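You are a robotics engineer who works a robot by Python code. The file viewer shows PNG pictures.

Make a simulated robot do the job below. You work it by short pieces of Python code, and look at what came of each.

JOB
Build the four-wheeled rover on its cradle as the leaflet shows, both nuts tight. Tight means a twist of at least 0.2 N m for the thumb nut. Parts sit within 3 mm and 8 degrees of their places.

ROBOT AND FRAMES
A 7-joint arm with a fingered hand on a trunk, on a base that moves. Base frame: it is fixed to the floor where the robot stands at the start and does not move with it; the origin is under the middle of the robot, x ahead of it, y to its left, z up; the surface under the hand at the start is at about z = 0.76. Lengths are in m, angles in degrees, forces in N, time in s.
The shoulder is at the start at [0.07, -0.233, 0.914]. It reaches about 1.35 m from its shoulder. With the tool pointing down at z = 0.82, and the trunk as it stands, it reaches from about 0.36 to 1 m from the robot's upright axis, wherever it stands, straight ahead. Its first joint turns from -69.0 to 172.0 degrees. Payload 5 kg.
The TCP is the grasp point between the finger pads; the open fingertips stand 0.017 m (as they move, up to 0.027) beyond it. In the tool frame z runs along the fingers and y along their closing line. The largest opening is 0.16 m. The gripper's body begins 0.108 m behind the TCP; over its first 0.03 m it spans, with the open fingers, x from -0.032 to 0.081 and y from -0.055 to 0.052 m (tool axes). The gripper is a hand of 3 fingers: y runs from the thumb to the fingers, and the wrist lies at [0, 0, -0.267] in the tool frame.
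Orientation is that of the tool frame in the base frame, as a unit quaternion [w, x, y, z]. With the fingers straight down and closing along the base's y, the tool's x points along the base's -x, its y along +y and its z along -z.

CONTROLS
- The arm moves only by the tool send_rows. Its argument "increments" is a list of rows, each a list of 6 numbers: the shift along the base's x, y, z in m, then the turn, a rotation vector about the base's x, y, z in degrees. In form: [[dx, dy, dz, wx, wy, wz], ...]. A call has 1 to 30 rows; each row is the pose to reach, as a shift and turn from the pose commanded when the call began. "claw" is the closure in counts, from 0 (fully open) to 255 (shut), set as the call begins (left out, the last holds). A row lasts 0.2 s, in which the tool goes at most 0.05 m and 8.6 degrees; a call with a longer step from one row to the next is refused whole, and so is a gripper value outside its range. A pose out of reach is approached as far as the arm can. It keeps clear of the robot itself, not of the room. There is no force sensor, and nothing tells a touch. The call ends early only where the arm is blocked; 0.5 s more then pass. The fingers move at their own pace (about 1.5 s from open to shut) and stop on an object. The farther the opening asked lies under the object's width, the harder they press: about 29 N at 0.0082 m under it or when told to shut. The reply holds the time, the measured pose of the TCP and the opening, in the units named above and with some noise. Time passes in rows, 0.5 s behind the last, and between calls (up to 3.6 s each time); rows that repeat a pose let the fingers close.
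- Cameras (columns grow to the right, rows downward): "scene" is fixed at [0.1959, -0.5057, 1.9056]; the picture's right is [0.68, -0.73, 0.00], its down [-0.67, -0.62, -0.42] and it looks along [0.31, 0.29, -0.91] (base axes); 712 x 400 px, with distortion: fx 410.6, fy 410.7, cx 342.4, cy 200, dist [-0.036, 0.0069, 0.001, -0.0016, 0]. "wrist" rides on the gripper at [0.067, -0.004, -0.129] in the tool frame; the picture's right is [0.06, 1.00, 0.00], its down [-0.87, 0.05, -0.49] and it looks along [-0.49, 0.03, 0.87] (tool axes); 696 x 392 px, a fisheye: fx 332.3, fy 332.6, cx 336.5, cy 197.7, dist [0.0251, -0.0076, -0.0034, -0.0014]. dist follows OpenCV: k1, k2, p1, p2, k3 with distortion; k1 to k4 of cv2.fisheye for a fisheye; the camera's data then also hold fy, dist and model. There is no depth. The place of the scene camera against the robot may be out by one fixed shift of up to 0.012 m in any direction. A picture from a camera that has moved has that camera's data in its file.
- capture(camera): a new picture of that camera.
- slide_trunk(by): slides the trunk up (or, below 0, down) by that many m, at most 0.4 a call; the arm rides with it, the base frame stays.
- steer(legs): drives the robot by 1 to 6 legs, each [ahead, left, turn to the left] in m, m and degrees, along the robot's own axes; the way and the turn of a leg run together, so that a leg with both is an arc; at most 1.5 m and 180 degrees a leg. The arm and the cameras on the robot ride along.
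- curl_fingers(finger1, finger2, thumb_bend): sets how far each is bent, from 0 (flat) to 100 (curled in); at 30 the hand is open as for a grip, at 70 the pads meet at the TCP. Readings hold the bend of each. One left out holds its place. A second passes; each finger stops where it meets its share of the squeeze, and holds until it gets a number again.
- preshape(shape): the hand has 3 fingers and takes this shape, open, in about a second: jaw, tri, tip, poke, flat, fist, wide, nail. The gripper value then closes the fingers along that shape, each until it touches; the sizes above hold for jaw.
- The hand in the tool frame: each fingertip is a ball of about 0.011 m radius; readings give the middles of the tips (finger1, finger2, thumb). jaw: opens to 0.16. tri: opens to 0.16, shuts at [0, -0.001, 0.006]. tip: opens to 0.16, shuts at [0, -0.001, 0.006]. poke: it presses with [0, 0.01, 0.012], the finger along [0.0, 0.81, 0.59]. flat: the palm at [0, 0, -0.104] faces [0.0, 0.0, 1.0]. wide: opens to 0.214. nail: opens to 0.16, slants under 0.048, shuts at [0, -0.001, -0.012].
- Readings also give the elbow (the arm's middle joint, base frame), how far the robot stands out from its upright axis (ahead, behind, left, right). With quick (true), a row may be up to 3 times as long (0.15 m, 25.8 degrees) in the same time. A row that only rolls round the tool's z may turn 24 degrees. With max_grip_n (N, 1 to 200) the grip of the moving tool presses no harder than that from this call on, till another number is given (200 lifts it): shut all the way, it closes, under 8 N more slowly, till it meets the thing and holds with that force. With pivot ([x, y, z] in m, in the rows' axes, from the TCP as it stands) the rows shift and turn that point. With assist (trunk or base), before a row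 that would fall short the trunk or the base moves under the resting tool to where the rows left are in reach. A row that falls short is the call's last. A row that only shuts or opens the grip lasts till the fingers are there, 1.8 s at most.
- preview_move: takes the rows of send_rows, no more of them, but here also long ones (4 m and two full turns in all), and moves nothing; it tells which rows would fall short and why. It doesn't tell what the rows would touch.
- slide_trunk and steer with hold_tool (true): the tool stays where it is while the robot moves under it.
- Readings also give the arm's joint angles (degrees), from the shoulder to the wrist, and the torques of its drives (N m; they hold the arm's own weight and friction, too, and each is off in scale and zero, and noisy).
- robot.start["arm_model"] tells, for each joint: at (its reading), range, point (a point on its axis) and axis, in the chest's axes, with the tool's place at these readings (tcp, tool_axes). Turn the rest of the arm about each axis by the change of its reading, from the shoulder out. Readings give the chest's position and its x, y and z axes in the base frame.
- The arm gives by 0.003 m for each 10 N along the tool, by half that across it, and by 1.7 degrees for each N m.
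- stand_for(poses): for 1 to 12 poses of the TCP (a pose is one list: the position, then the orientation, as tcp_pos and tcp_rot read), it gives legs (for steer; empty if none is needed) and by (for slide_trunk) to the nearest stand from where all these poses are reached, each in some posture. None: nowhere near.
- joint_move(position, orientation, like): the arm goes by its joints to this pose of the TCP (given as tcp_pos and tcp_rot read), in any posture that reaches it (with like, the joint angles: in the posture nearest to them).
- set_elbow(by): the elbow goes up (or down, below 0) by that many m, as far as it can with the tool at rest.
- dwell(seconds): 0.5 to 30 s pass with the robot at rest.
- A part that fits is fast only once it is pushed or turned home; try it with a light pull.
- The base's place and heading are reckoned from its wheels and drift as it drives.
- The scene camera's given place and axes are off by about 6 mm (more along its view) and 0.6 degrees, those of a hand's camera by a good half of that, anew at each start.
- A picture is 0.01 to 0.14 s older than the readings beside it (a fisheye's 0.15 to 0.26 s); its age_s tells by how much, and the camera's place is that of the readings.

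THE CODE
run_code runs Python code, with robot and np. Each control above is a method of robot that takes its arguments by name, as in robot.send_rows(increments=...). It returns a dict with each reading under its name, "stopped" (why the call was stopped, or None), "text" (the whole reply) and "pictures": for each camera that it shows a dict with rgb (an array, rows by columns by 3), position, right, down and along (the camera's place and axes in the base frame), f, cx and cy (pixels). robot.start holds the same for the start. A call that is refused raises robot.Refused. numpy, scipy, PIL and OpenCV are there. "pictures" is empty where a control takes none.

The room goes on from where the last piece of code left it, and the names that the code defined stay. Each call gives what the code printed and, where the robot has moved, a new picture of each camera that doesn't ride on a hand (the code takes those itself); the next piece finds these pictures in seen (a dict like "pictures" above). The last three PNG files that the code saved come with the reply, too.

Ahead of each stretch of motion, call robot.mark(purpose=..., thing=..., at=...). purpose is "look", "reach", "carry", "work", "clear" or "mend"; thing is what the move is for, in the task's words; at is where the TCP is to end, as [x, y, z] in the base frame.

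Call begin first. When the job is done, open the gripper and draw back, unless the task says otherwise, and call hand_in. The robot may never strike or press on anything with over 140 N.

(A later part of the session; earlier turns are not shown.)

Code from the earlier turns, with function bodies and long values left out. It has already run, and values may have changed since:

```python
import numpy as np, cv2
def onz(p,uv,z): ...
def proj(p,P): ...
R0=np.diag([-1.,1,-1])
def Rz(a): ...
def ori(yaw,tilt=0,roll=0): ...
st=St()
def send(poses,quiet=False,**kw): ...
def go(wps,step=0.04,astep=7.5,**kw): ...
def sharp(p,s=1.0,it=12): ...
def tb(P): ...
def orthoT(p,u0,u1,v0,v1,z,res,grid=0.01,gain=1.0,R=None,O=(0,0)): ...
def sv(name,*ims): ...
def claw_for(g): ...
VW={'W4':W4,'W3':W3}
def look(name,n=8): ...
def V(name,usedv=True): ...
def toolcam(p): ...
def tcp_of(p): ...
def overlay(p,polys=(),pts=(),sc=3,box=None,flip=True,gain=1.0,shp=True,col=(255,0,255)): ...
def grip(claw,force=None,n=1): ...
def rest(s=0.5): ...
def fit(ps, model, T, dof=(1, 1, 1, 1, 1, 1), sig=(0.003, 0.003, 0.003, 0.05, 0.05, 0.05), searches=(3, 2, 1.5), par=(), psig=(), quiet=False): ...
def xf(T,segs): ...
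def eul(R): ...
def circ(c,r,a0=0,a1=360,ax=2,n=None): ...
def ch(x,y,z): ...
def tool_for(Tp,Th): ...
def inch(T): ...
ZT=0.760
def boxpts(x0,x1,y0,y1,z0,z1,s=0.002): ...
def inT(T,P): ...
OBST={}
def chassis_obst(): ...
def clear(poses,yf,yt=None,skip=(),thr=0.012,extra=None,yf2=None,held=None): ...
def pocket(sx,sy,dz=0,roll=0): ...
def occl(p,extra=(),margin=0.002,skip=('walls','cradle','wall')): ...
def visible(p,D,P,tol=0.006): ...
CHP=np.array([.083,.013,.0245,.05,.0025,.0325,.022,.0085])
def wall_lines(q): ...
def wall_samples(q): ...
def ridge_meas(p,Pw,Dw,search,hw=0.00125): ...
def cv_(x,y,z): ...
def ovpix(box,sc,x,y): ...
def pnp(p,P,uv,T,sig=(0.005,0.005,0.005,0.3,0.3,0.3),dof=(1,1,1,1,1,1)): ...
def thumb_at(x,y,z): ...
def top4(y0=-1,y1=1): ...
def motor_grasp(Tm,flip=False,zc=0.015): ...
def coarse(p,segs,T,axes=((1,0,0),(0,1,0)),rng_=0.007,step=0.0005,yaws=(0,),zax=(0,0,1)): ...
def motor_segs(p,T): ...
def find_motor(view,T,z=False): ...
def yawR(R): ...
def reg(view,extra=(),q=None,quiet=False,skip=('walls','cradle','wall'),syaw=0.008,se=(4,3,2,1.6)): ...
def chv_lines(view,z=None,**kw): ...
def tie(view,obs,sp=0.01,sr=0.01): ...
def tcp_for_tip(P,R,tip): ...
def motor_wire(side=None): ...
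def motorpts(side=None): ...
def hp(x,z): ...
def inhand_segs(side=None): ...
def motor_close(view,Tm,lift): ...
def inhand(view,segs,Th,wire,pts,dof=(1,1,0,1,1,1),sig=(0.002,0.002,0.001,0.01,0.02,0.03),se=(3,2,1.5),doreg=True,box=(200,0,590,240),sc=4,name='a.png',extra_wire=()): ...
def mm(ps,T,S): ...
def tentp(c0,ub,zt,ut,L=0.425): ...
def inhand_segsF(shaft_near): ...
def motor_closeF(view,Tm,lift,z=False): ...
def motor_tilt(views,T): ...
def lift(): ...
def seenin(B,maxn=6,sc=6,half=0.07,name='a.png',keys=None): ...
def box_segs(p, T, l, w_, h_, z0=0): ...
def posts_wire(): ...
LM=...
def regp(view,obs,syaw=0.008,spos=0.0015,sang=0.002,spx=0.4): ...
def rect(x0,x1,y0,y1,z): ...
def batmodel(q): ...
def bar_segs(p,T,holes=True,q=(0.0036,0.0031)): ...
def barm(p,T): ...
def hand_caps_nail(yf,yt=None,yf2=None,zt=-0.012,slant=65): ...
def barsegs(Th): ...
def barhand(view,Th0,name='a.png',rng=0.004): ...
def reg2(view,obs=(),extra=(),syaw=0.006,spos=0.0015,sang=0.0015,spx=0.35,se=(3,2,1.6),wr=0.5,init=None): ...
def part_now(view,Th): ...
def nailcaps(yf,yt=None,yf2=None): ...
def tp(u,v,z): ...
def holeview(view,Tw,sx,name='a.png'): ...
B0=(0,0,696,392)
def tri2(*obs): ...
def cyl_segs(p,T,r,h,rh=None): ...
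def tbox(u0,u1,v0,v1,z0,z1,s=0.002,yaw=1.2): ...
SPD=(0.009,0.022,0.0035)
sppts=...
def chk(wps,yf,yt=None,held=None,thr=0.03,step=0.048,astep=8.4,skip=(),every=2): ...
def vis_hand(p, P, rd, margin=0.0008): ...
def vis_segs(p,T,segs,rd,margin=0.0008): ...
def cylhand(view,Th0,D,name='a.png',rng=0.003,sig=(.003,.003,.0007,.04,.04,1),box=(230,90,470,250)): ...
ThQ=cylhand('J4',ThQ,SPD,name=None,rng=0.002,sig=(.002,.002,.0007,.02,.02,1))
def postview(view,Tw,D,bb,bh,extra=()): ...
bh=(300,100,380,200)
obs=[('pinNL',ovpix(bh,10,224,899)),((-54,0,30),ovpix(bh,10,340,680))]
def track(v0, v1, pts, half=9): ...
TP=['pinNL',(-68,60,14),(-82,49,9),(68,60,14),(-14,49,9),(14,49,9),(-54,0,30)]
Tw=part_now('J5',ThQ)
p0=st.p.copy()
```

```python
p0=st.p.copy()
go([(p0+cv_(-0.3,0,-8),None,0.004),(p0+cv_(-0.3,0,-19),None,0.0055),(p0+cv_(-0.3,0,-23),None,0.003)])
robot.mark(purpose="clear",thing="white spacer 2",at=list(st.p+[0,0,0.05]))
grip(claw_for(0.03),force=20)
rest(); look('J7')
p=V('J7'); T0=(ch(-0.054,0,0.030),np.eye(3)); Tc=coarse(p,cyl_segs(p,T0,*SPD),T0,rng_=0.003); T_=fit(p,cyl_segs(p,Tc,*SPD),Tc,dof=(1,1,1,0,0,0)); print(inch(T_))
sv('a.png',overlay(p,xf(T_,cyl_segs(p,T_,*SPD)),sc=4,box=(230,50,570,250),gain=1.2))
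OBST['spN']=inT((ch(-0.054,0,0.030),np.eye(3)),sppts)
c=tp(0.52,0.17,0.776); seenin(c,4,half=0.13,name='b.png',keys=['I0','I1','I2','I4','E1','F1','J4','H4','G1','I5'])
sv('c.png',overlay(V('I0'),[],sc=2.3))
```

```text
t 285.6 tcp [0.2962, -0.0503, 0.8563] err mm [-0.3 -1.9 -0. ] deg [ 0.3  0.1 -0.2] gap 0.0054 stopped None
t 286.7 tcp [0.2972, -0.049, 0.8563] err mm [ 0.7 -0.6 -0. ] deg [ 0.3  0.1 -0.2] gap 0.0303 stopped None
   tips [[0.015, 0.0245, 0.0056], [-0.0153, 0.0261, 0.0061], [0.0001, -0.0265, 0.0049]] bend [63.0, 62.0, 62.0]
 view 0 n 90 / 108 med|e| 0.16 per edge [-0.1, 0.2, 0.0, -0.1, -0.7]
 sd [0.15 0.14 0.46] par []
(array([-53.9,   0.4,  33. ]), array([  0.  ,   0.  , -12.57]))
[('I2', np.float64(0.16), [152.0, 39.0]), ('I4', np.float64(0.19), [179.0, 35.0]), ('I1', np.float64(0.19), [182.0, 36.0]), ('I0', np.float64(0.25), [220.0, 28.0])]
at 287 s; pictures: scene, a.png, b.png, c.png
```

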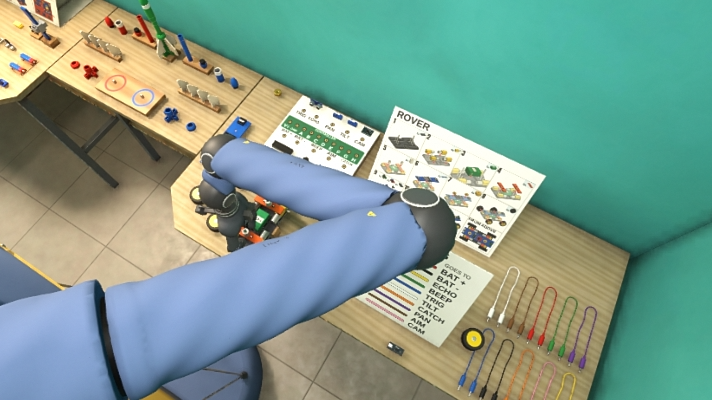

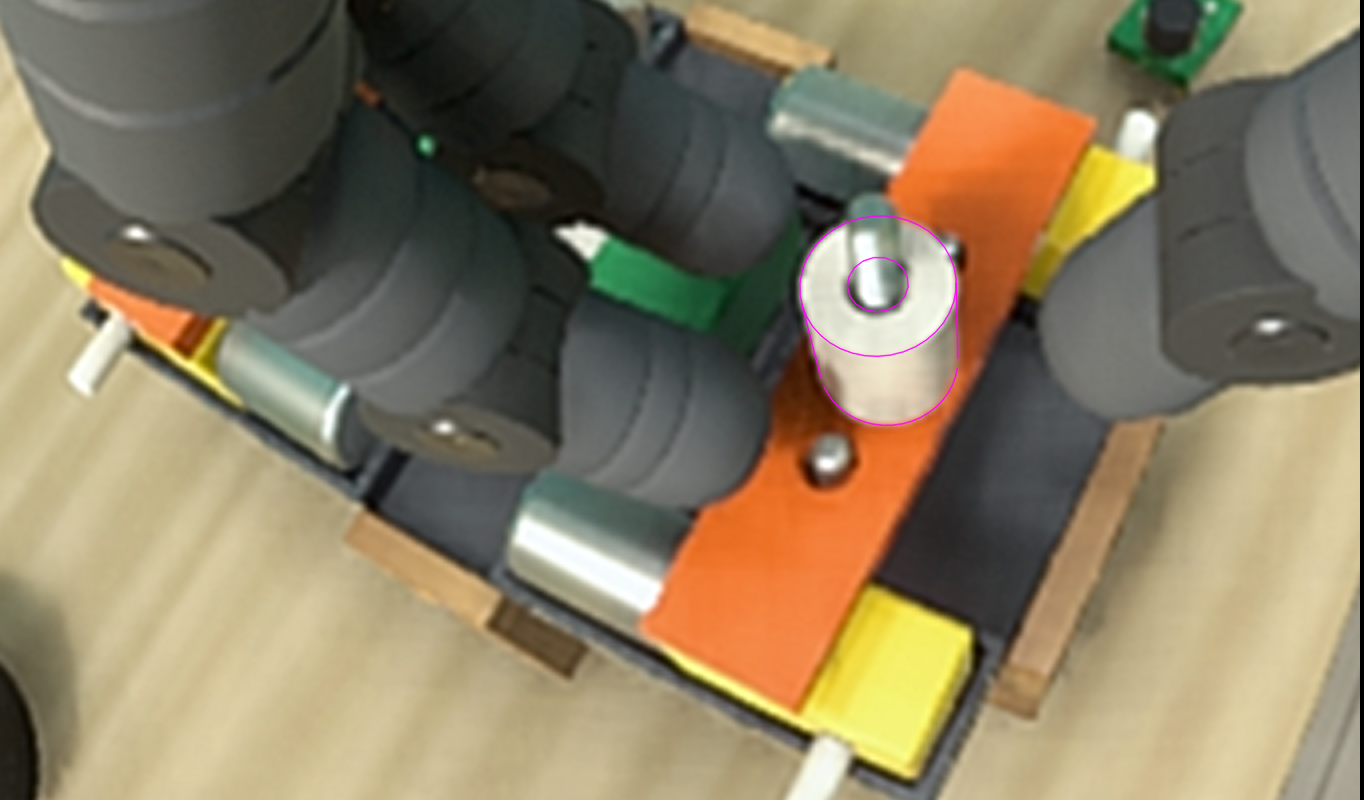

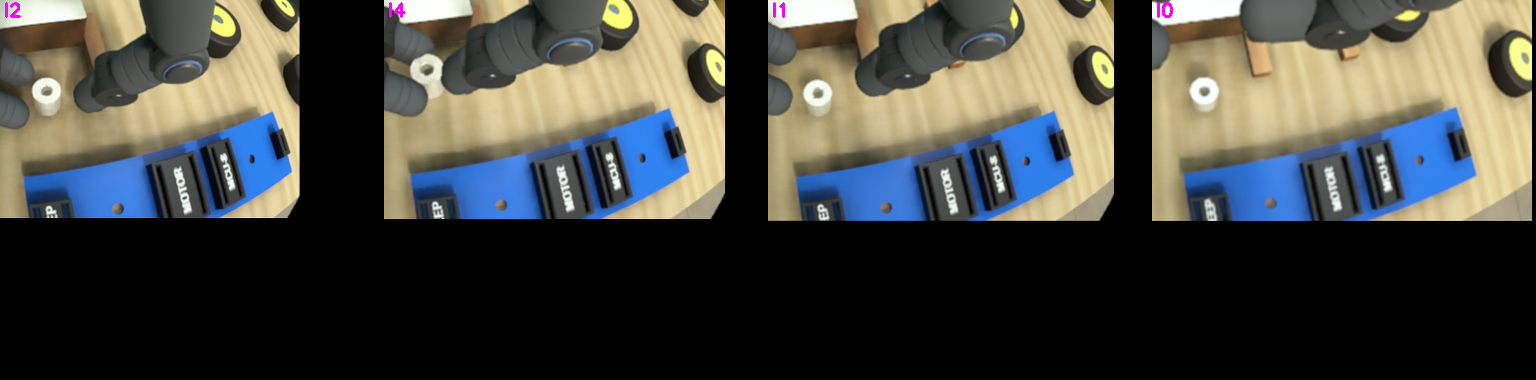

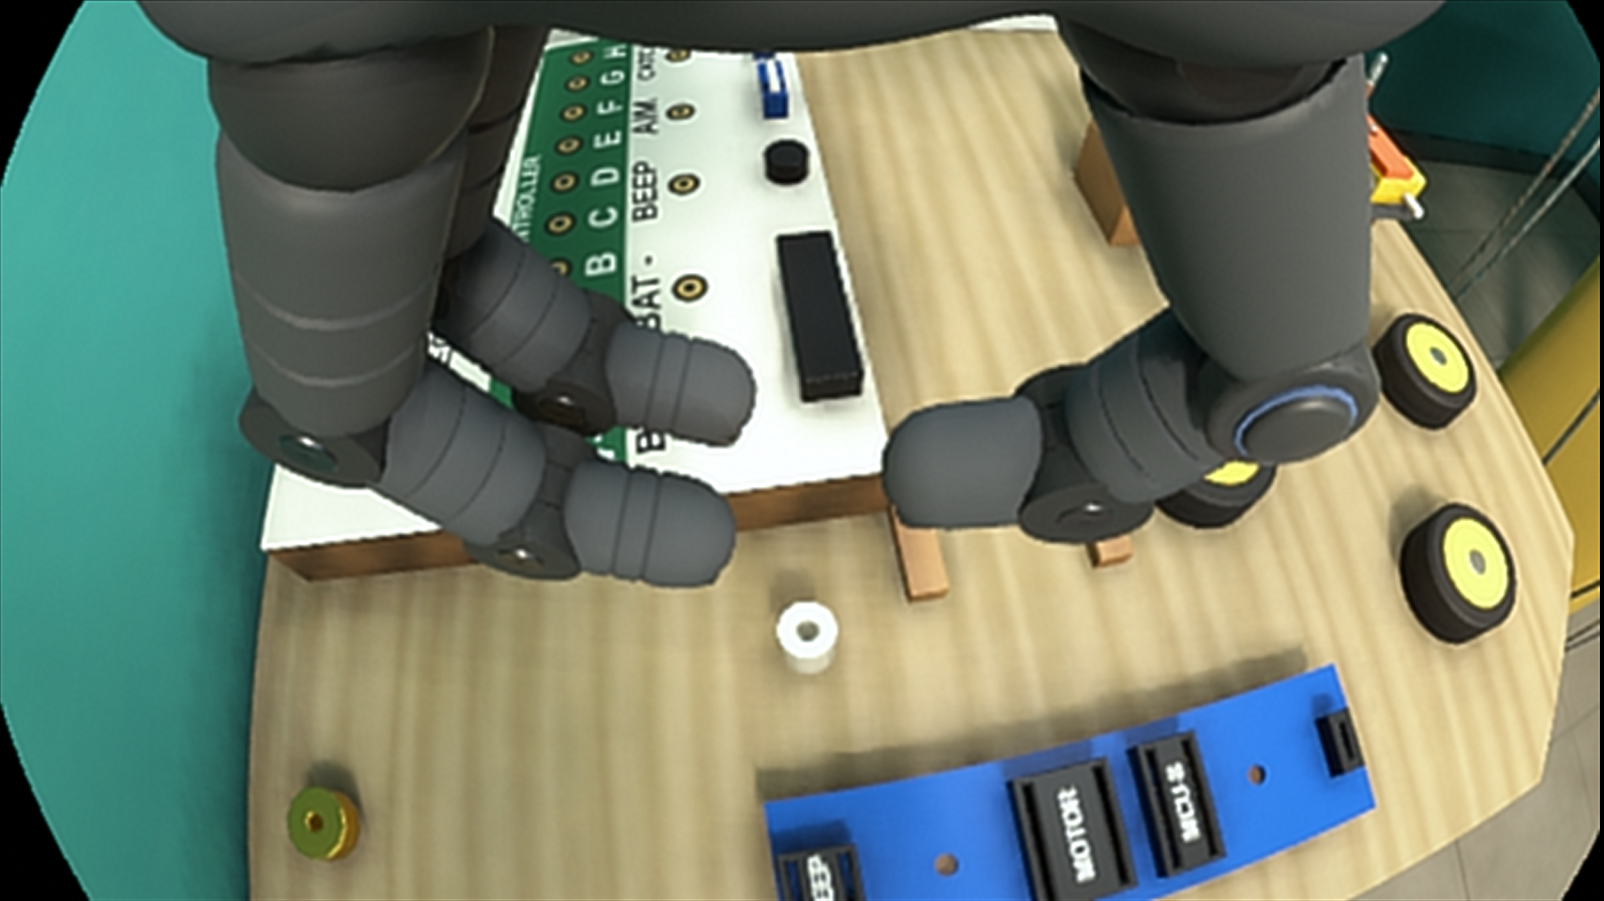

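```python
c1=tri2(('I0',765,802),('I1',749,787),('E1',1048,781),('F6',52,567))
c2=tri2(('I0',1334,664),('I1',1441,607)); c3=tri2(('I0',1376,806),('I1',1493,776))
h1=tri2(('I0',946,863),('I1',988,865)); h2=tri2(('I0',1257,773),('I1',1365,741))
for nm,(x,y) in dict(c1=(765,802),c2=(1334,664),c3=(1376,806),h1=(946,863),h2=(1257,773)).items(): print(nm,np.round(tb(onz(V('I0'),ovpix(B0,2.3,x,y),0.775)),4))
sv('a.png',orthoT(sharp(V('I0'),0.9,8),0.40,0.64,0.12,0.22,0.775,0.0002,gain=1.3),orthoT(sharp(V('I1'),0.9,8),0.40,0.64,0.12,0.22,0.775,0.0002,gain=1.3),orthoT(VW['S6'],0.40,0.64,0.13,0.23,0.775,0.0002,gain=1.0))
sv('b.png',overlay(sharp(V('F6'),0.9,8),[],sc=7,box=(640,10,696,160),gain=1.4),overlay(sharp(V('F5'),0.9,8),[],sc=7,box=(650,130,696,240),gain=1.4),overlay(sharp(V('E2'),0.9,8),[],sc=5,box=(150,0,330,80),gain=1.4))
```

```text
[0.6177 0.1432 0.7755] [[0.7, -2.4], [-0.0, 0.7], [-2.1, 0.3], [-0.4, -0.1]]
[0.41   0.1376 0.7713] [[-0.3, -0.7], [0.4, 0.9]]
[0.408  0.1938 0.7701] [[-0.1, -0.8], [0.1, 1.0]]
[0.5644 0.1696 0.7594] [[0.1, -1.1], [-0.1, 1.4]]
[0.4535 0.1666 0.7675] [[-0.2, -1.1], [0.3, 1.4]]
c1 [0.617  0.1416 0.775 ]
c2 [0.413  0.1373 0.775 ]
c3 [0.4118 0.1924 0.775 ]
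h1 [0.5664 0.1682 0.775 ]
h2 [0.458  0.1654 0.775 ]
at 287 s; pictures: a.png, b.png
```

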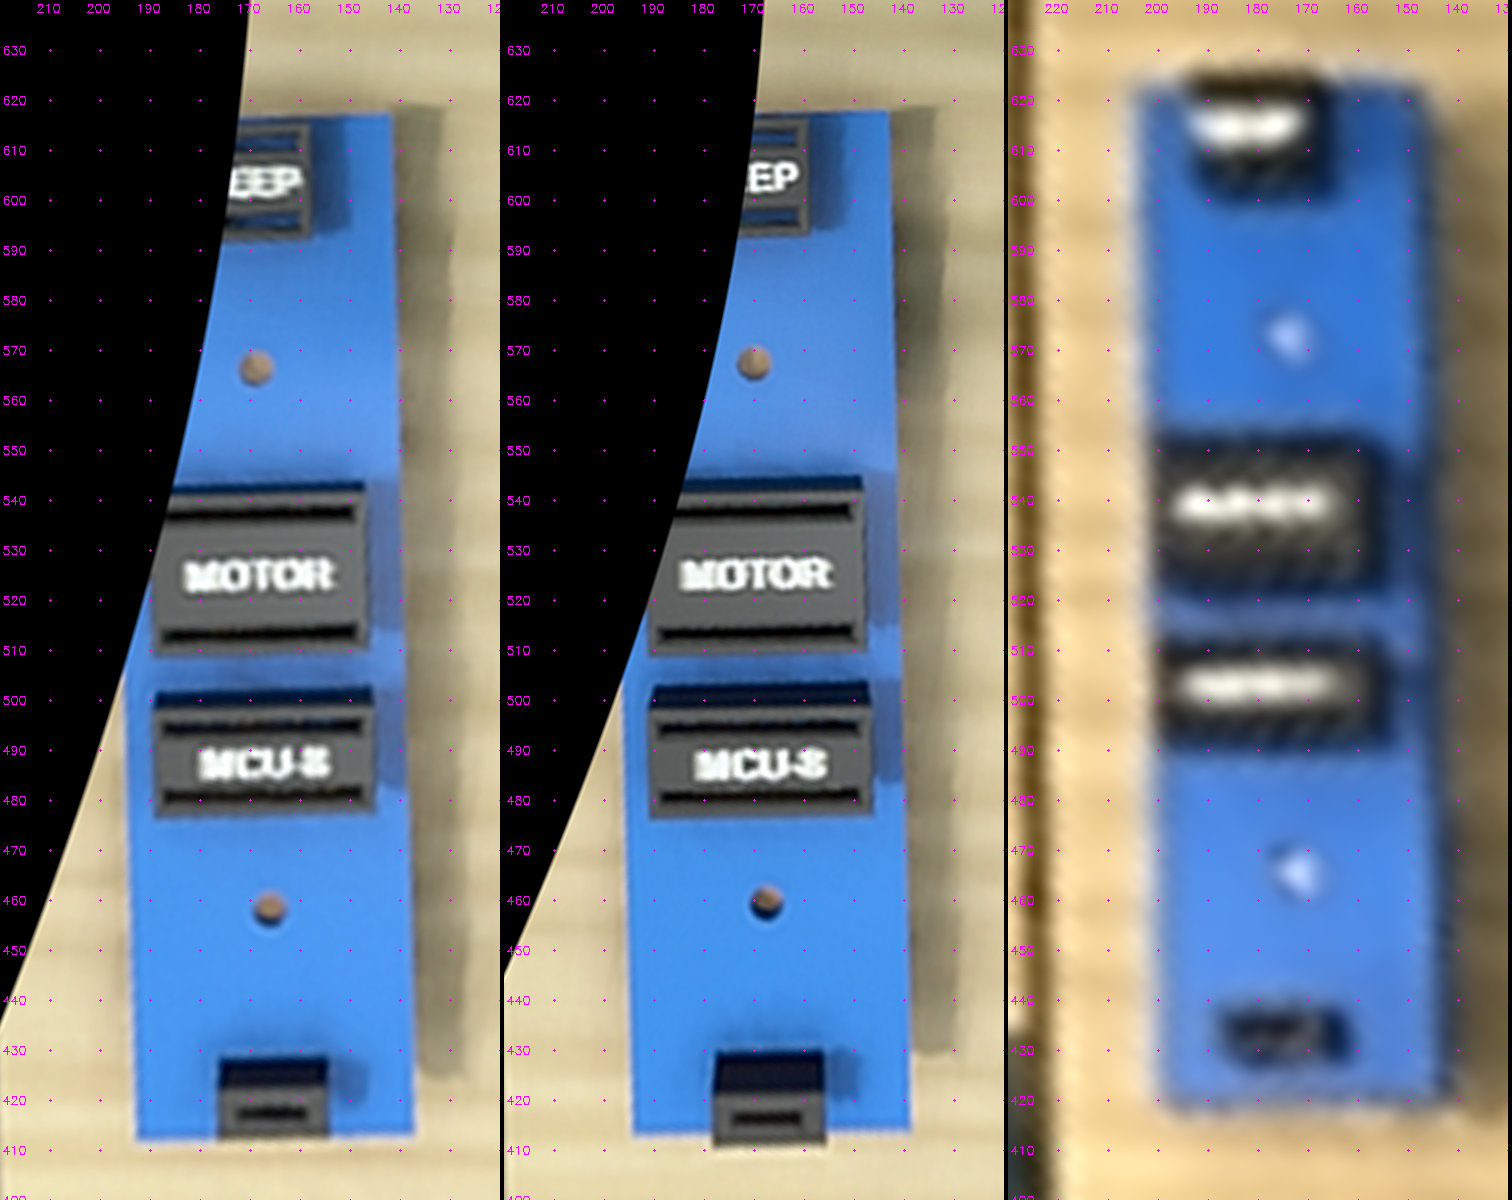

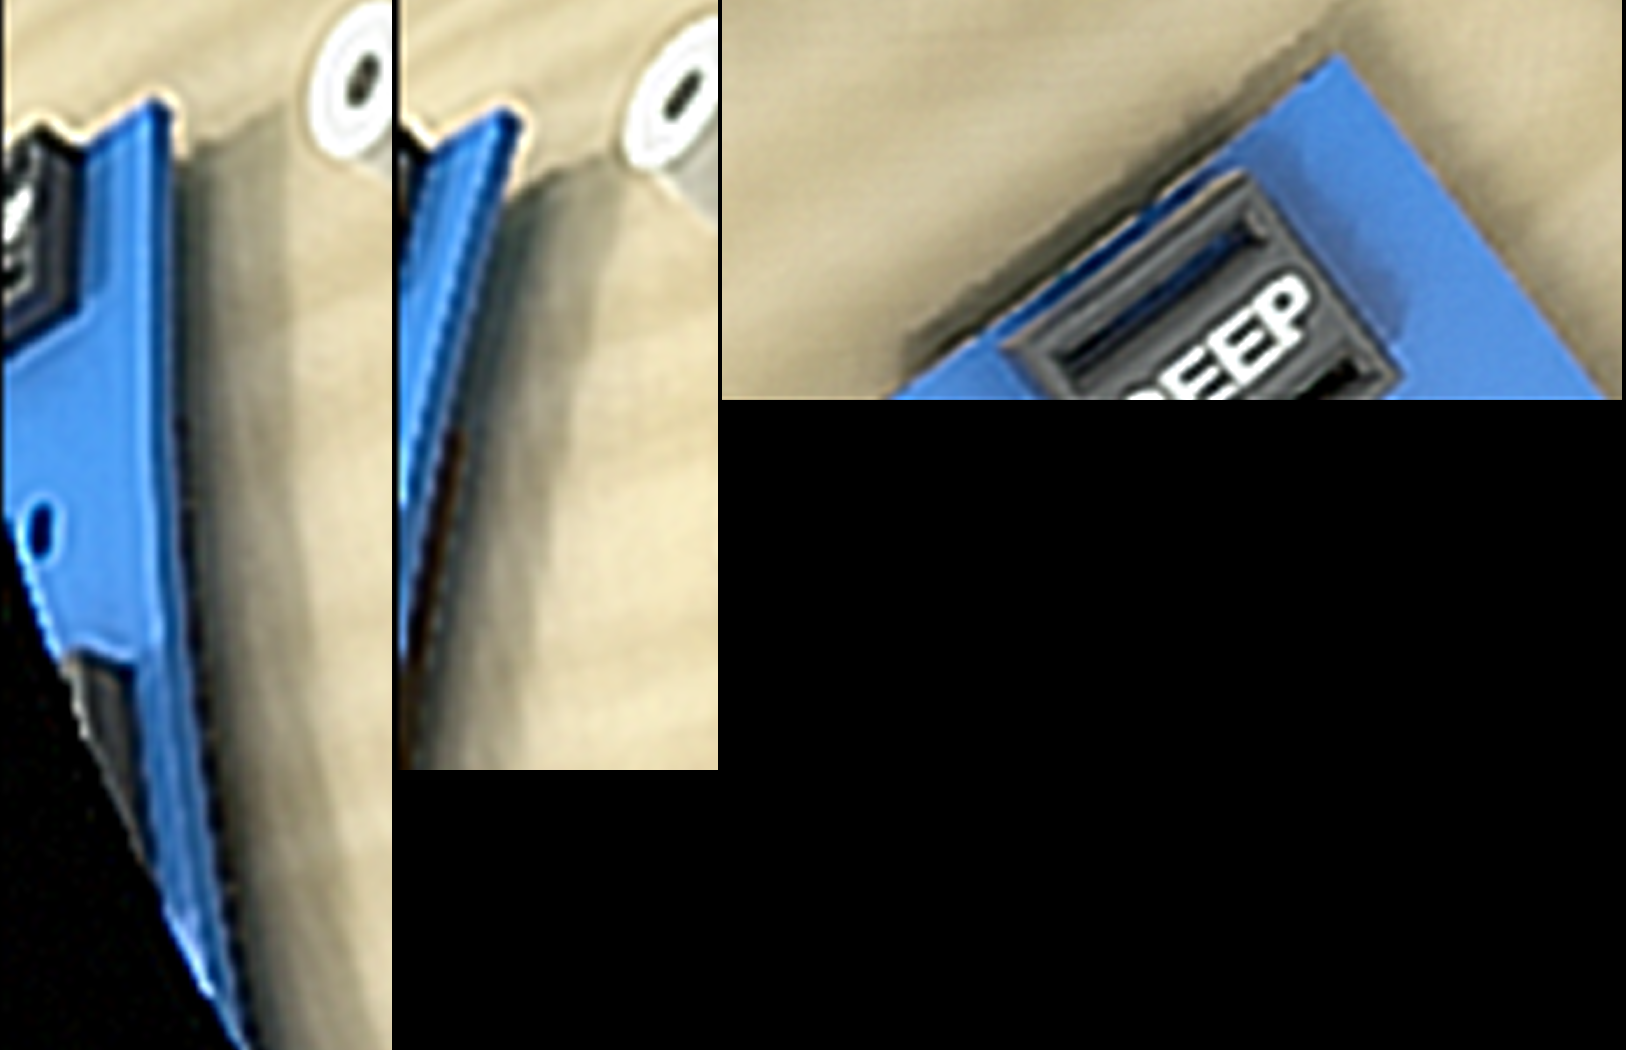

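```python
BX0,BX1,BW,BT=-0.0995,0.1048,0.028,0.003
TBo=(tp(0.5127,0.1675,0.772),Rz(12.65)); Rg=ori(12.65); pG=TBo[0]+TBo[1]@[0.003,0,0.007]
wps=[(st.p+[0,0,0.016],None,0.008),(st.p+[0,0,0.05],ori(-50),0.03),(tp(0.42,0.06,0.905),ori(-8),0.045),(pG+[0,0,0.075],Rg,0.04),(pG+[0,0,0.036],None,0.02)]
P_=chk(wps,0.03,skip=('board',)); clear(P_[4:],0.048,thr=0.03)
robot.mark(purpose="reach",thing="blue board",at=list(pG))
send(P_,claw=claw_for(0.076)); rest(); look('K1'); p=V('K1')
def board_segs(q=(BX0,BX1,BW,.0035,.054)):
    x0,x1,w_,r,hx=q
    return rect(x0,x1,-w_,w_,BT)+[circ((-hx,0,BT),r,n=20),circ((hx,0,BT),r,n=20)]
sg=vis_segs(p,TBo,board_segs(),VW['K1']['rd'],0.002)
Tc=coarse(p,sg,TBo,rng_=0.005,yaws=(-.5,0,.5)); TK=fit(p,sg,Tc,dof=(1,1,1,0,0,1))
t,Rv=tcp_of(p); print(tb(TK[0]),eul(TK[1]),np.round(Rv.T@(TK[0]-t)*1000,1))
sv('a.png',overlay(p,xf(TK,board_segs()),sc=3.5,box=(130,0,560,330),gain=1.3))
```

```text
clear: {'studs': (15.8, 'f2tip', 0), 'pins': (19.6, 'f1tip', 0), 'motNR': (26.0, 'thtip', 0), 'motNL': (23.9, 'f1tip', 0), 'battery': (20.5, 'f2tip', 0), 'barN': (18.5, 'f1tip', 0), 'spN': (10.8, 'f2tip', 0)} of 15
  arm (0.202, True, 152, -30) ok True J7 [152, 152, 144, 126, 107, 92, 75, 72, 72]
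every row is in reach
fingertips at the last pose, as now bent (base frame): [[0.453, 0.286, 0.809], [0.482, 0.293, 0.808], [0.479, 0.238, 0.81]]
  clear: {'studs': (22.9, 'thtip', 0), 'board': (24.0, 'f1tip', 10)} of 11
t 290.7 tcp [0.4743, 0.265, 0.8151] err mm [ 1.4 -0.4  0.1] deg [ 0.2  0.3 -0.2] gap 0.0753 stopped None
 view 0 n 422 / 548 med|e| 0.14 per edge [-0.1, 0.1, -0.0, None, -0.4, -0.6]
 sd [0.12 0.04 0.1  0.33] par []
[0.51237216 0.16726594 0.77294823] [ 0.    0.   12.53] [ 2.7 -0.1 41.3]
at 291 s; pictures: scene, a.png
```

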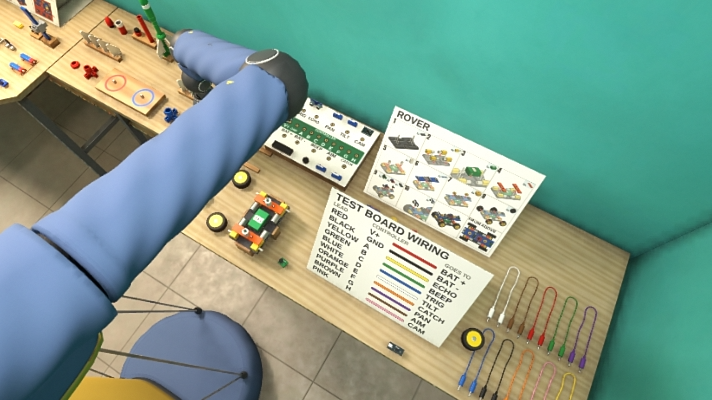

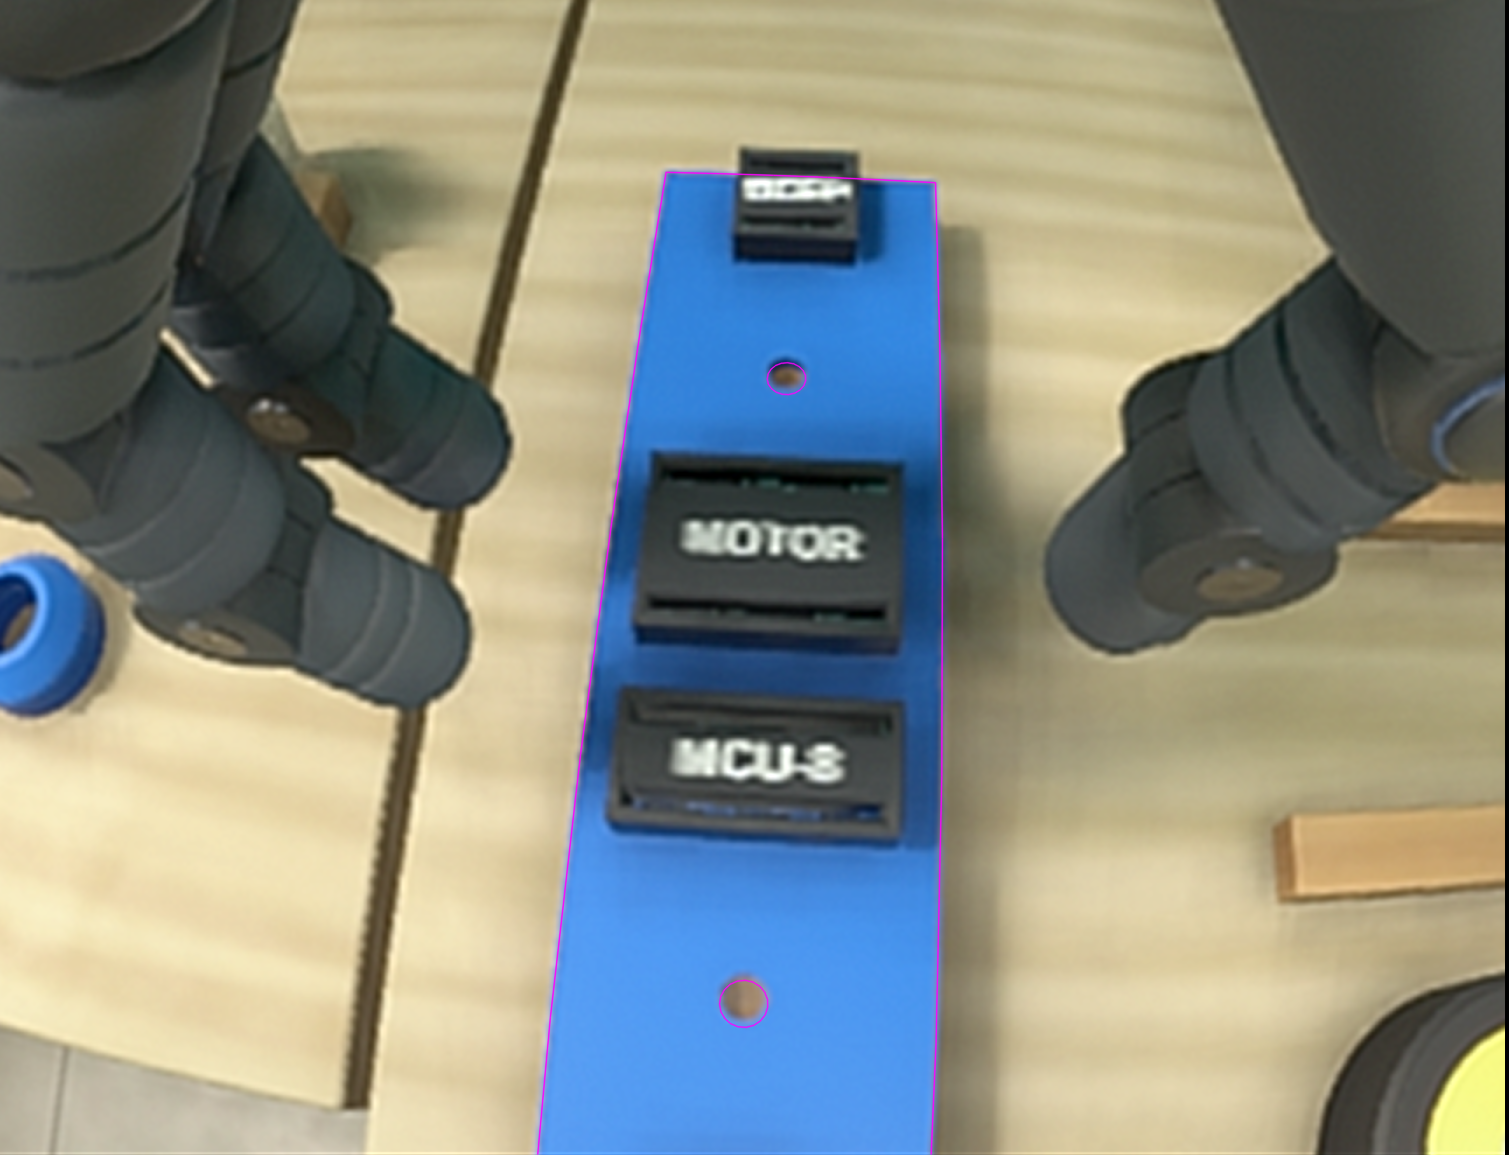

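```python
p0=st.p.copy()
go([(p0-[0,0,0.018],None,0.009),(p0-[0,0,0.0345],None,0.0055)],claw=claw_for(0.07))
rest(); look('K2'); p=V('K2')
sg=vis_segs(p,TK,board_segs(),VW['K2']['rd'],0.002); TK2=fit(p,sg,TK,dof=(1,1,1,0,0,1),searches=(4,3,2))
t,Rv=tcp_of(p); print(tb(TK2[0]),np.round(Rv.T@(TK2[0]-t)*1000,1),eul(Rv.T@TK2[1]),st.last['fingertips'])
sv('a.png',overlay(p,xf(TK2,board_segs()),sc=3,box=(130,0,560,340),gain=1.3))
```

```text
t 292.5 tcp [0.4737, 0.2635, 0.7807] err mm [ 0.8 -1.9  0.2] deg [ 0.3  0.2 -0.2] gap 0.0698 stopped None
 view 0 n 443 / 548 med|e| 0.18 per edge [-0.1, 0.4, -0.0, None, 0.5, 0.8]
 sd [0.08 0.03 0.07 0.28] par []
[0.51336044 0.16902831 0.77449799] [1.8 1.  6. ] [179.68   0.26 179.85] [[0.0146, 0.0455, 0.0057], [-0.0147, 0.0464, 0.0055], [0.0003, -0.0467, 0.0053]]
at 293 s; pictures: scene, a.png
```

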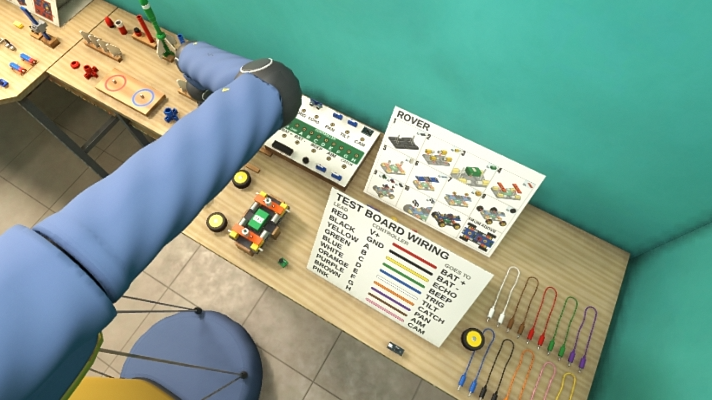

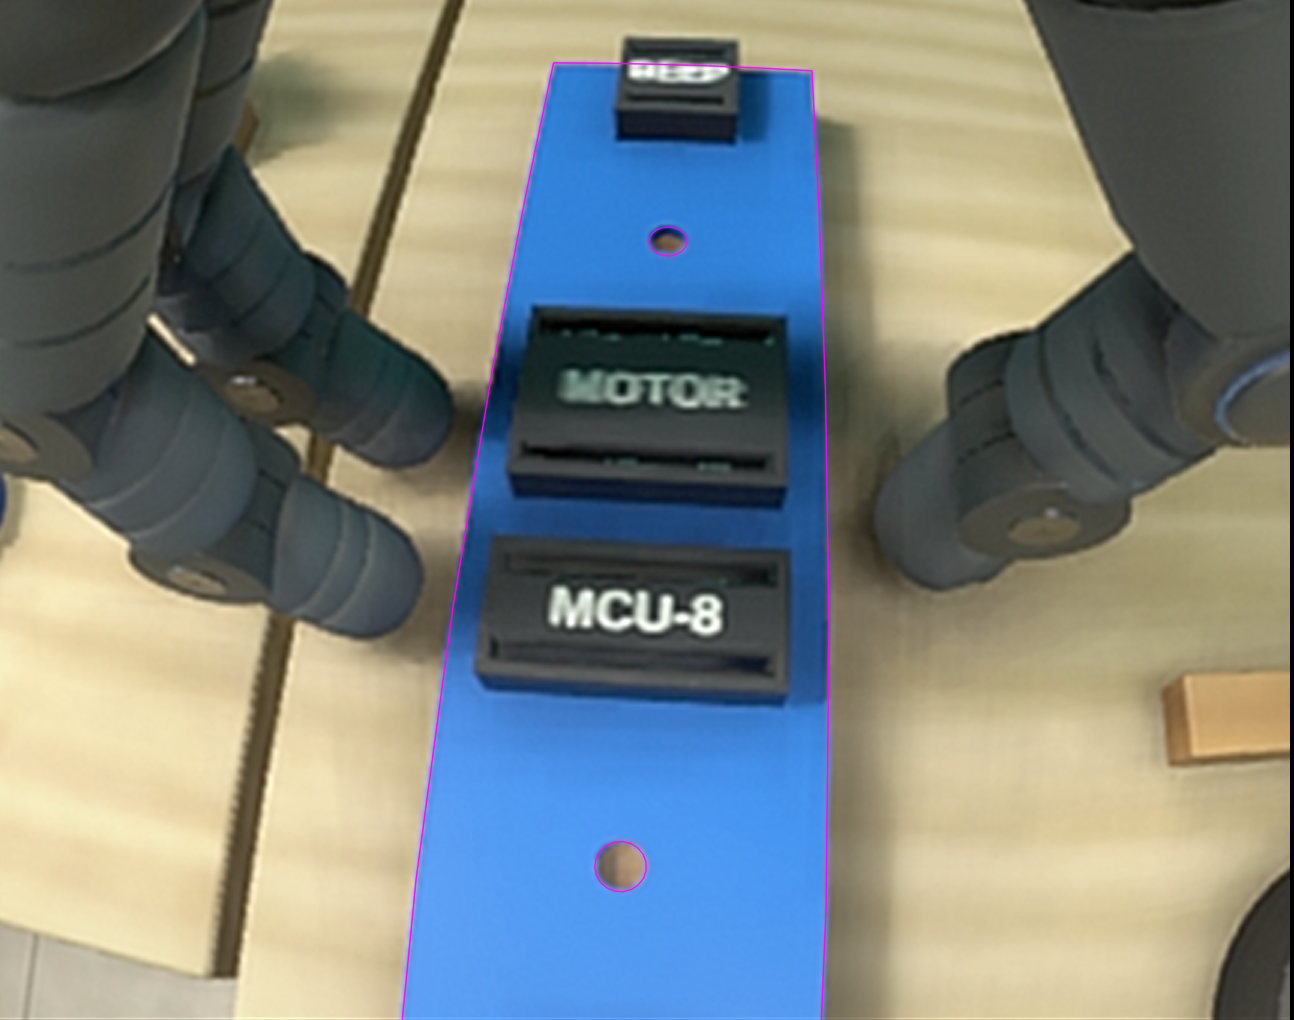

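```python
send([(st.p+st.R@[0,0.0007,0],st.R.copy())]*4,claw=claw_for(0.048),max_grip_n=15); print(st.last['fingertips'])
robot.mark(purpose="carry",thing="blue board onto the studs",at=list(ch(0.002,0,0.058)))
go([(st.p+[0,0,0.008],None,0.004),(st.p+[0,0,0.026],None,0.009)]); print(st.last['fingertips'])
rest(); look('K3')
def boardhand(view,Th0,name='a.png',rng=0.003):
    p=toolcam(VW[view]); sg=vis_segs(p,Th0,board_segs(),VW[view]['rd'],0.002)
    T=coarse(p,sg,Th0,rng_=rng,yaws=(-1,-.5,0,.5,1)) if rng else Th0
    T=fit(p,sg,T,sig=(.003,.003,.002,.03,.03,.03),searches=(4,3,2,1.5)); print(' in hand',np.round(T[0]*1000,1),eul(T[1]@R0.T))
    if name: sv(name,overlay(p,xf(T,board_segs()),sc=3,box=(130,0,560,340),gain=1.3))
    return T
ThK=boardhand('K3',(Rv.T@(TK2[0]-t),Rv.T@TK2[1]))
```

```text
t 295.1 tcp [0.4727, 0.265, 0.7796] err mm [-0.  -1.1 -0.9] deg [ 0.3  0.2 -0.4] gap 0.0519 stopped None
[[0.0152, 0.0365, 0.0064], [-0.0146, 0.0369, 0.0066], [0.0001, -0.0376, 0.0042]]
t 296.4 tcp [0.4739, 0.2657, 0.8068] err mm [ 1.2 -0.4  0.3] deg [ 0.3  0.2 -0.4] gap 0.0519 stopped None
[[0.0152, 0.0365, 0.0064], [-0.0146, 0.0369, 0.0066], [0.0001, -0.0376, 0.0042]]
 view 0 n 358 / 485 med|e| 0.12 per edge [-0.0, 0.0, 0.1, -0.0, 0.1, -0.0, None, 0.2, 0.2]
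 sd [0.09 0.02 0.08 3.79 0.94 0.29] par []
 in hand [1.5 0.3 5.9] [0.09 0.65 0.15]
at 297 s; pictures: scene, a.png
```

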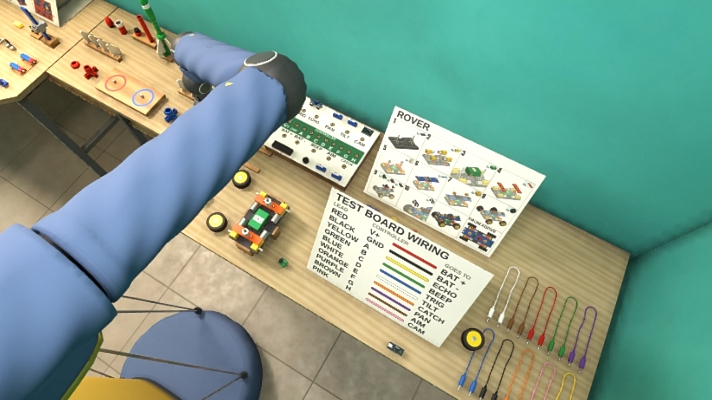

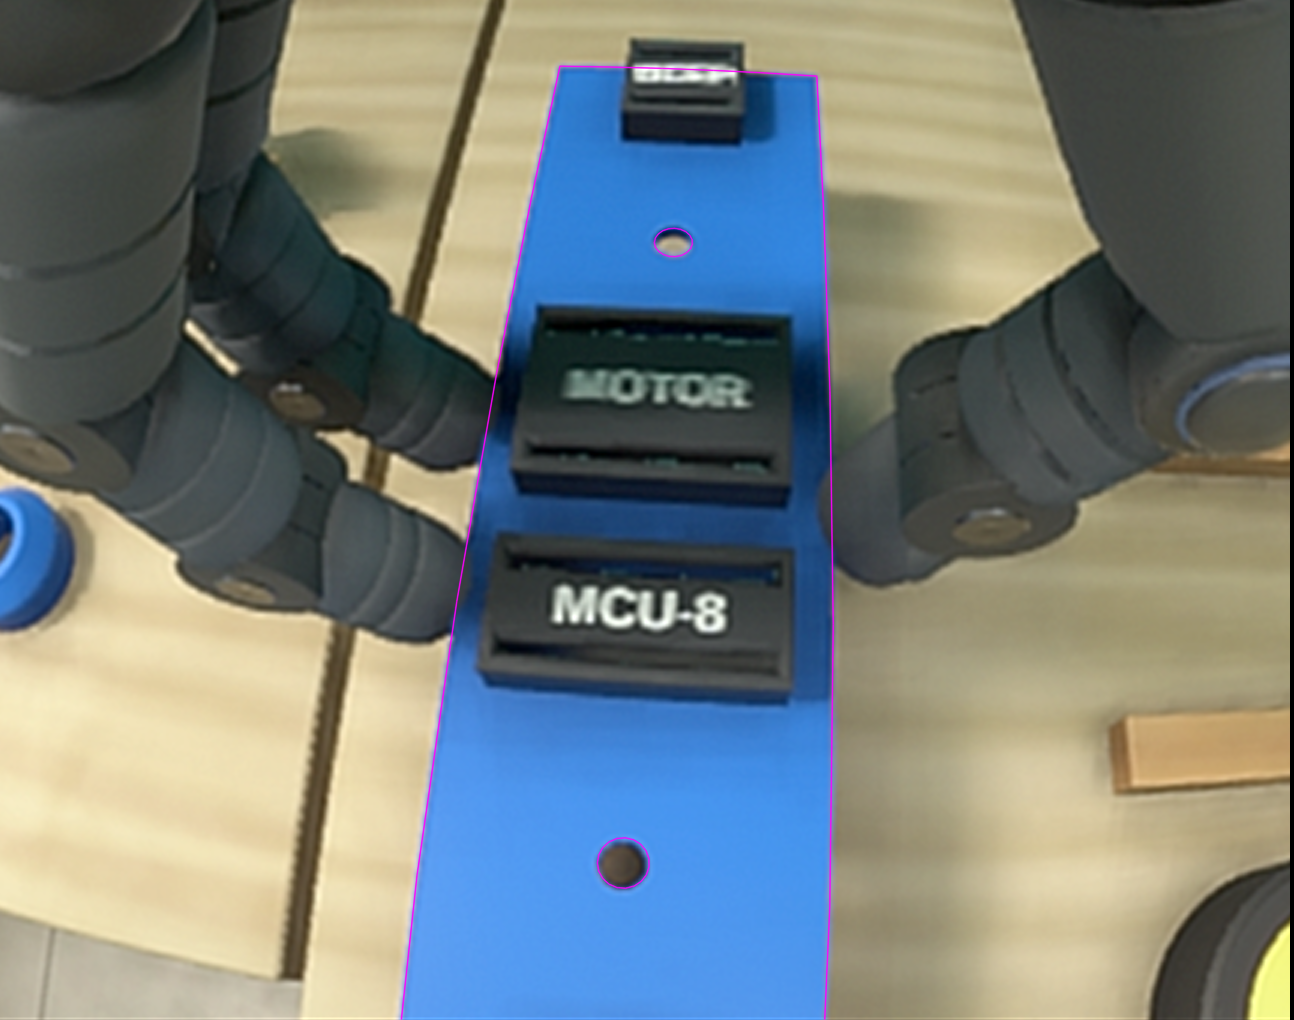

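```python
bdpts=boxpts(BX0,BX1,-BW,BW,0,BT,0.003); del OBST['board']
OBST['rest']=tbox(0.45,0.58,0.15,0.185,ZT,0.772,0.003)
Tp=(ch(0,0,0.0728),st.CH[1].copy()); pH,RH=tool_for(Tp,ThK); pH=pH+cv_(0.3,0.5,0); print(pH,eul(RH))
wps=[(tp(0.495,0.155,0.855),None,0.03),(pH+cv_(25,95,18),RH,0.04),(pH+cv_(0,15,11),None,0.035),(pH+cv_(0,0,5),None,0.01),(pH,None,0.0025)]
P_=chk(wps,0.0367,0.0376,held=inT(ThK,bdpts))
send(P_); rest(); look('K4')
ThK=boardhand('K4',ThK,name=None,rng=0.001); Tw=part_now('K4',ThK)
reg2('K4',[],[inT(Tw,boxpts(BX0,BX1,-BW,BW,0,BT,0.0015))]); Tw=part_now('K4',ThK)
def boardview(view,Tw):
    p=V(view); ims=[]
    for sx in(-1,1):
        u=proj(p,ch(sx*.054,0,.07)); b=(int(u[0])-16,int(u[1])-16,int(u[0])+16,int(u[1])+16); globals()['bx%d'%(sx+1)]=b
        ims+=[overlay(p,xf(st.CH,[circ((sx*.054,0,.0685),.0021)])+xf(Tw,[circ((sx*.054,0,0),.0035),circ((sx*.054,0,BT),.0035)]),sc=12,box=b,gain=1.4),overlay(p,[],sc=12,box=b,gain=1.4)]
    sv('a.png',*ims)
    sv('b.png',overlay(p,xf(st.CH,wall_lines(CHP))+xf(Tw,board_segs()),sc=3.5,box=(160,0,520,340),gain=1.4))
boardview('K4',Tw)
```

```text
[ 0.35511657 -0.03557143  0.8794043 ] [ 179.92    0.65 -167.28]
  clear: {'studs': (4.1, 'held', 14), 'spF': (20.8, 'held', 14), 'spN': (20.8, 'held', 14)} of 15
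  arm (0.173, True, 81, -24) ok True J7 [74, 80, 84, 87, 87, 83, 81, 81, 81]
every row is in reach
fingertips at the last pose, as now bent (base frame): [[0.333, -0.004, 0.873], [0.362, 0.003, 0.873], [0.364, -0.073, 0.875]]
t 300.4 tcp [0.3549, -0.0363, 0.8812] err mm [-0.2 -0.7  1.8] deg [-0.1  0.3 -0.4] gap 0.0519 stopped None
 view 0 n 365 / 484 med|e| 0.2 per edge [-0.1, 0.1, -0.0, 0.1, 0.2, -0.0, None, 0.3, 0.1]
 sd [0.09 0.02 0.08 3.79 0.97 0.32] par []
 in hand [1.5 0.3 5.9] [0.02 0.37 0.22]
 part in chassis (array([-0.4,  1.3, 73. ]), array([ 0.18,  0.04, -0.28]))
numpy/_core/fromnumeric.py:3860: RuntimeWarning: Mean of empty slice.
  return _methods._mean(a, axis=axis, dtype=dtype,
numpy/_core/_methods.py:144: RuntimeWarning: invalid value encountered in scalar divide
  ret = ret.dtype.type(ret / rcount)
 reg2 K4 n 0 / 0 med nan pts [] dv [0. 0. 0.] [0. 0. 0. 0.]
 part in chassis (array([-0.4,  1.3, 73. ]), array([ 0.18,  0.04, -0.28]))
at 301 s; pictures: scene, a.png, b.png
```

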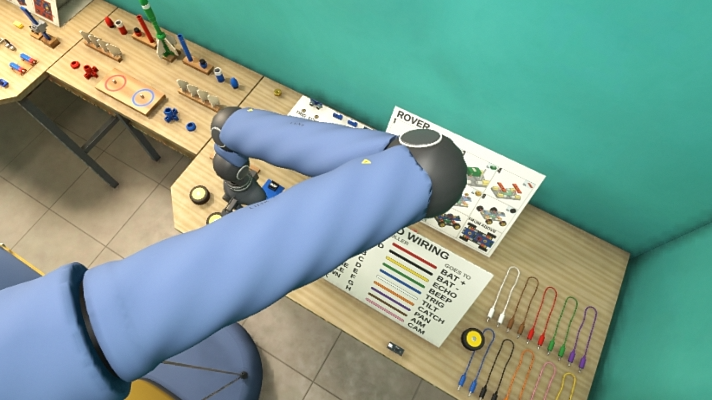

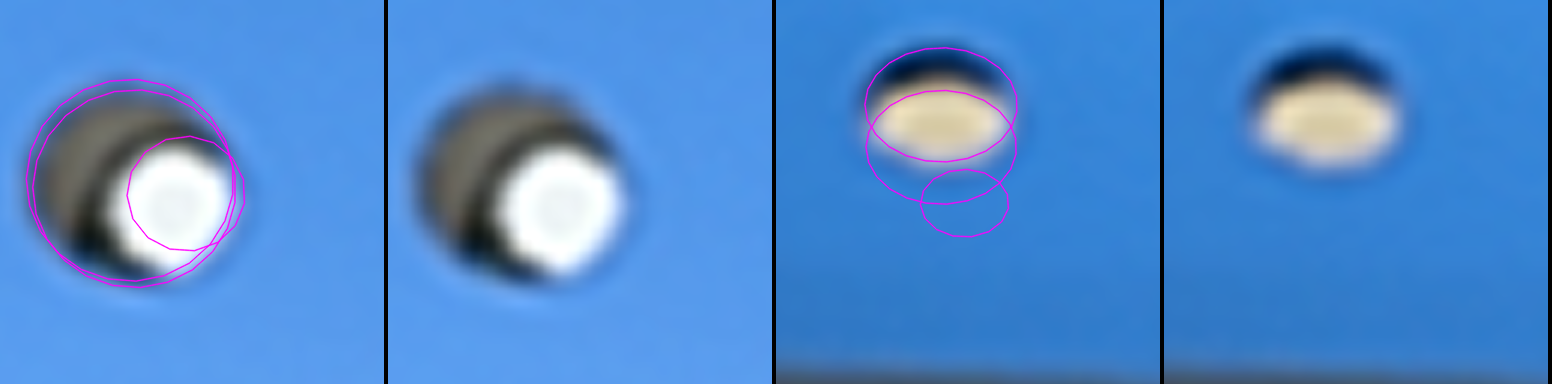

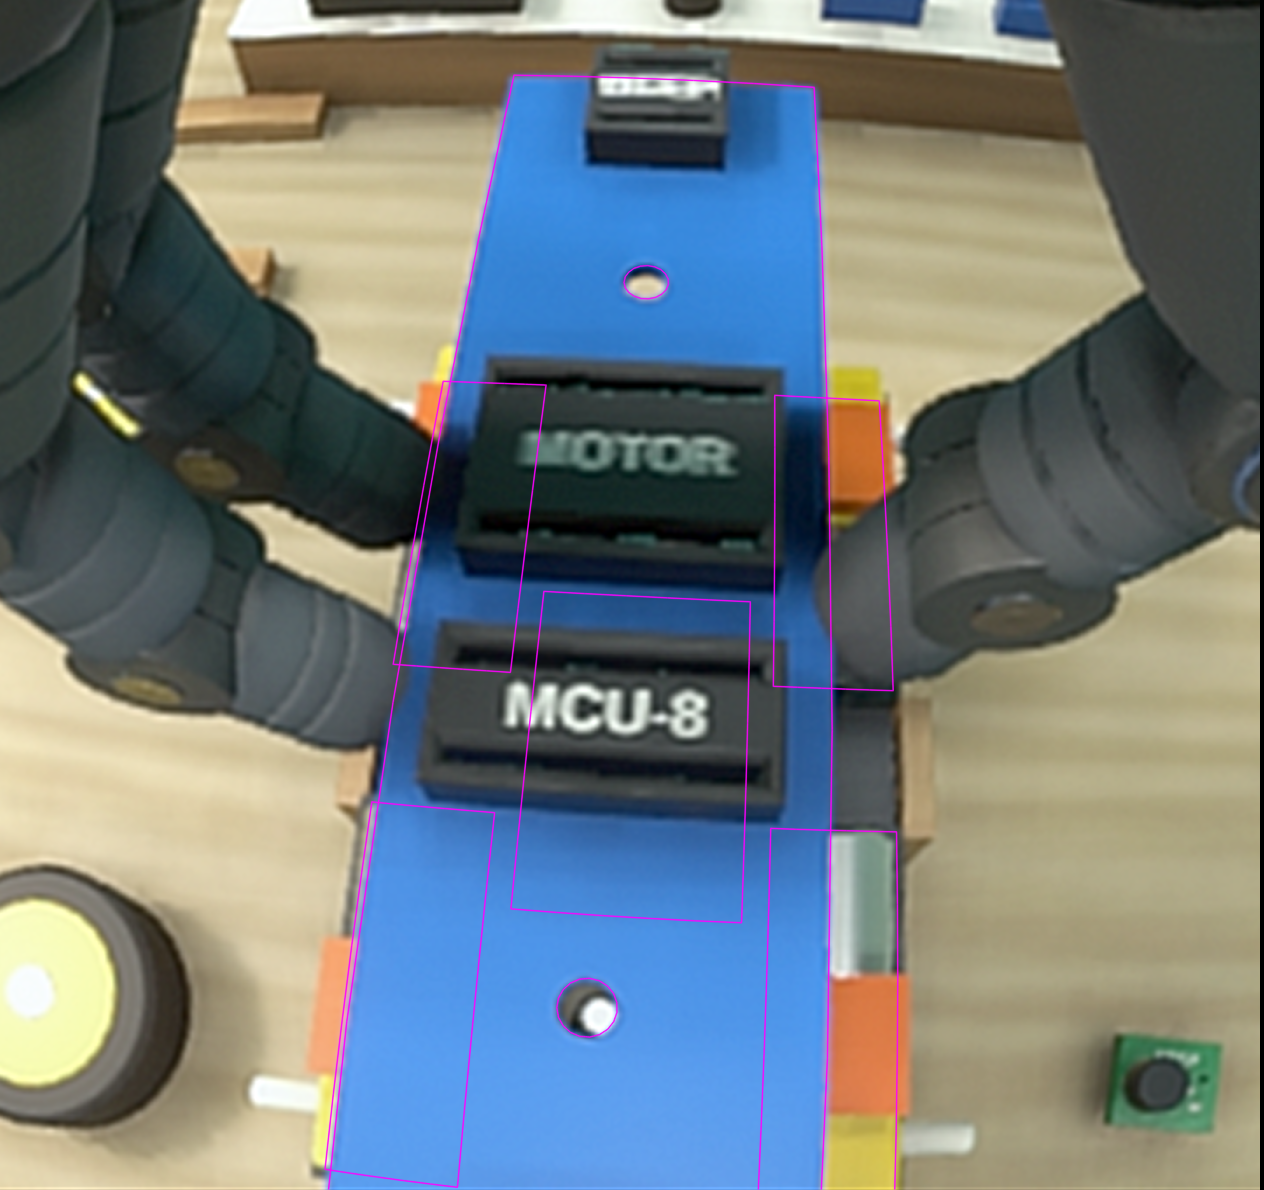

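```python
def toch(X): return tuple(st.CH[1].T@(X-st.CH[0])*1000)
zg=ch(0,0,0.0245)[2]; bE=(240,200,440,320)
gFR=toch(onz(V('E5'),ovpix(bE,8,1430,372),zg)); gFL=toch(onz(V('E5'),ovpix(bE,8,299,315),zg)); print(np.round(gFR,1),np.round(gFL,1))
bz=(250,205,410,260)
sv('a.png',overlay(V('K4'),[],pts=[ch(*(np.array(g)/1000)) for g in(gFR,gFL)],sc=10,box=bz,gain=1.3),)
sv('b.png',overlay(V('E5'),[],pts=[ch(*(np.array(g)/1000)) for g in(gFR,gFL)],sc=9,box=(245,245,420,290),gain=1.3),)
```

```text
[ 78.6 -45.2  24.5] [78.5 45.7 24.5]
at 301 s; pictures: a.png, b.png
```

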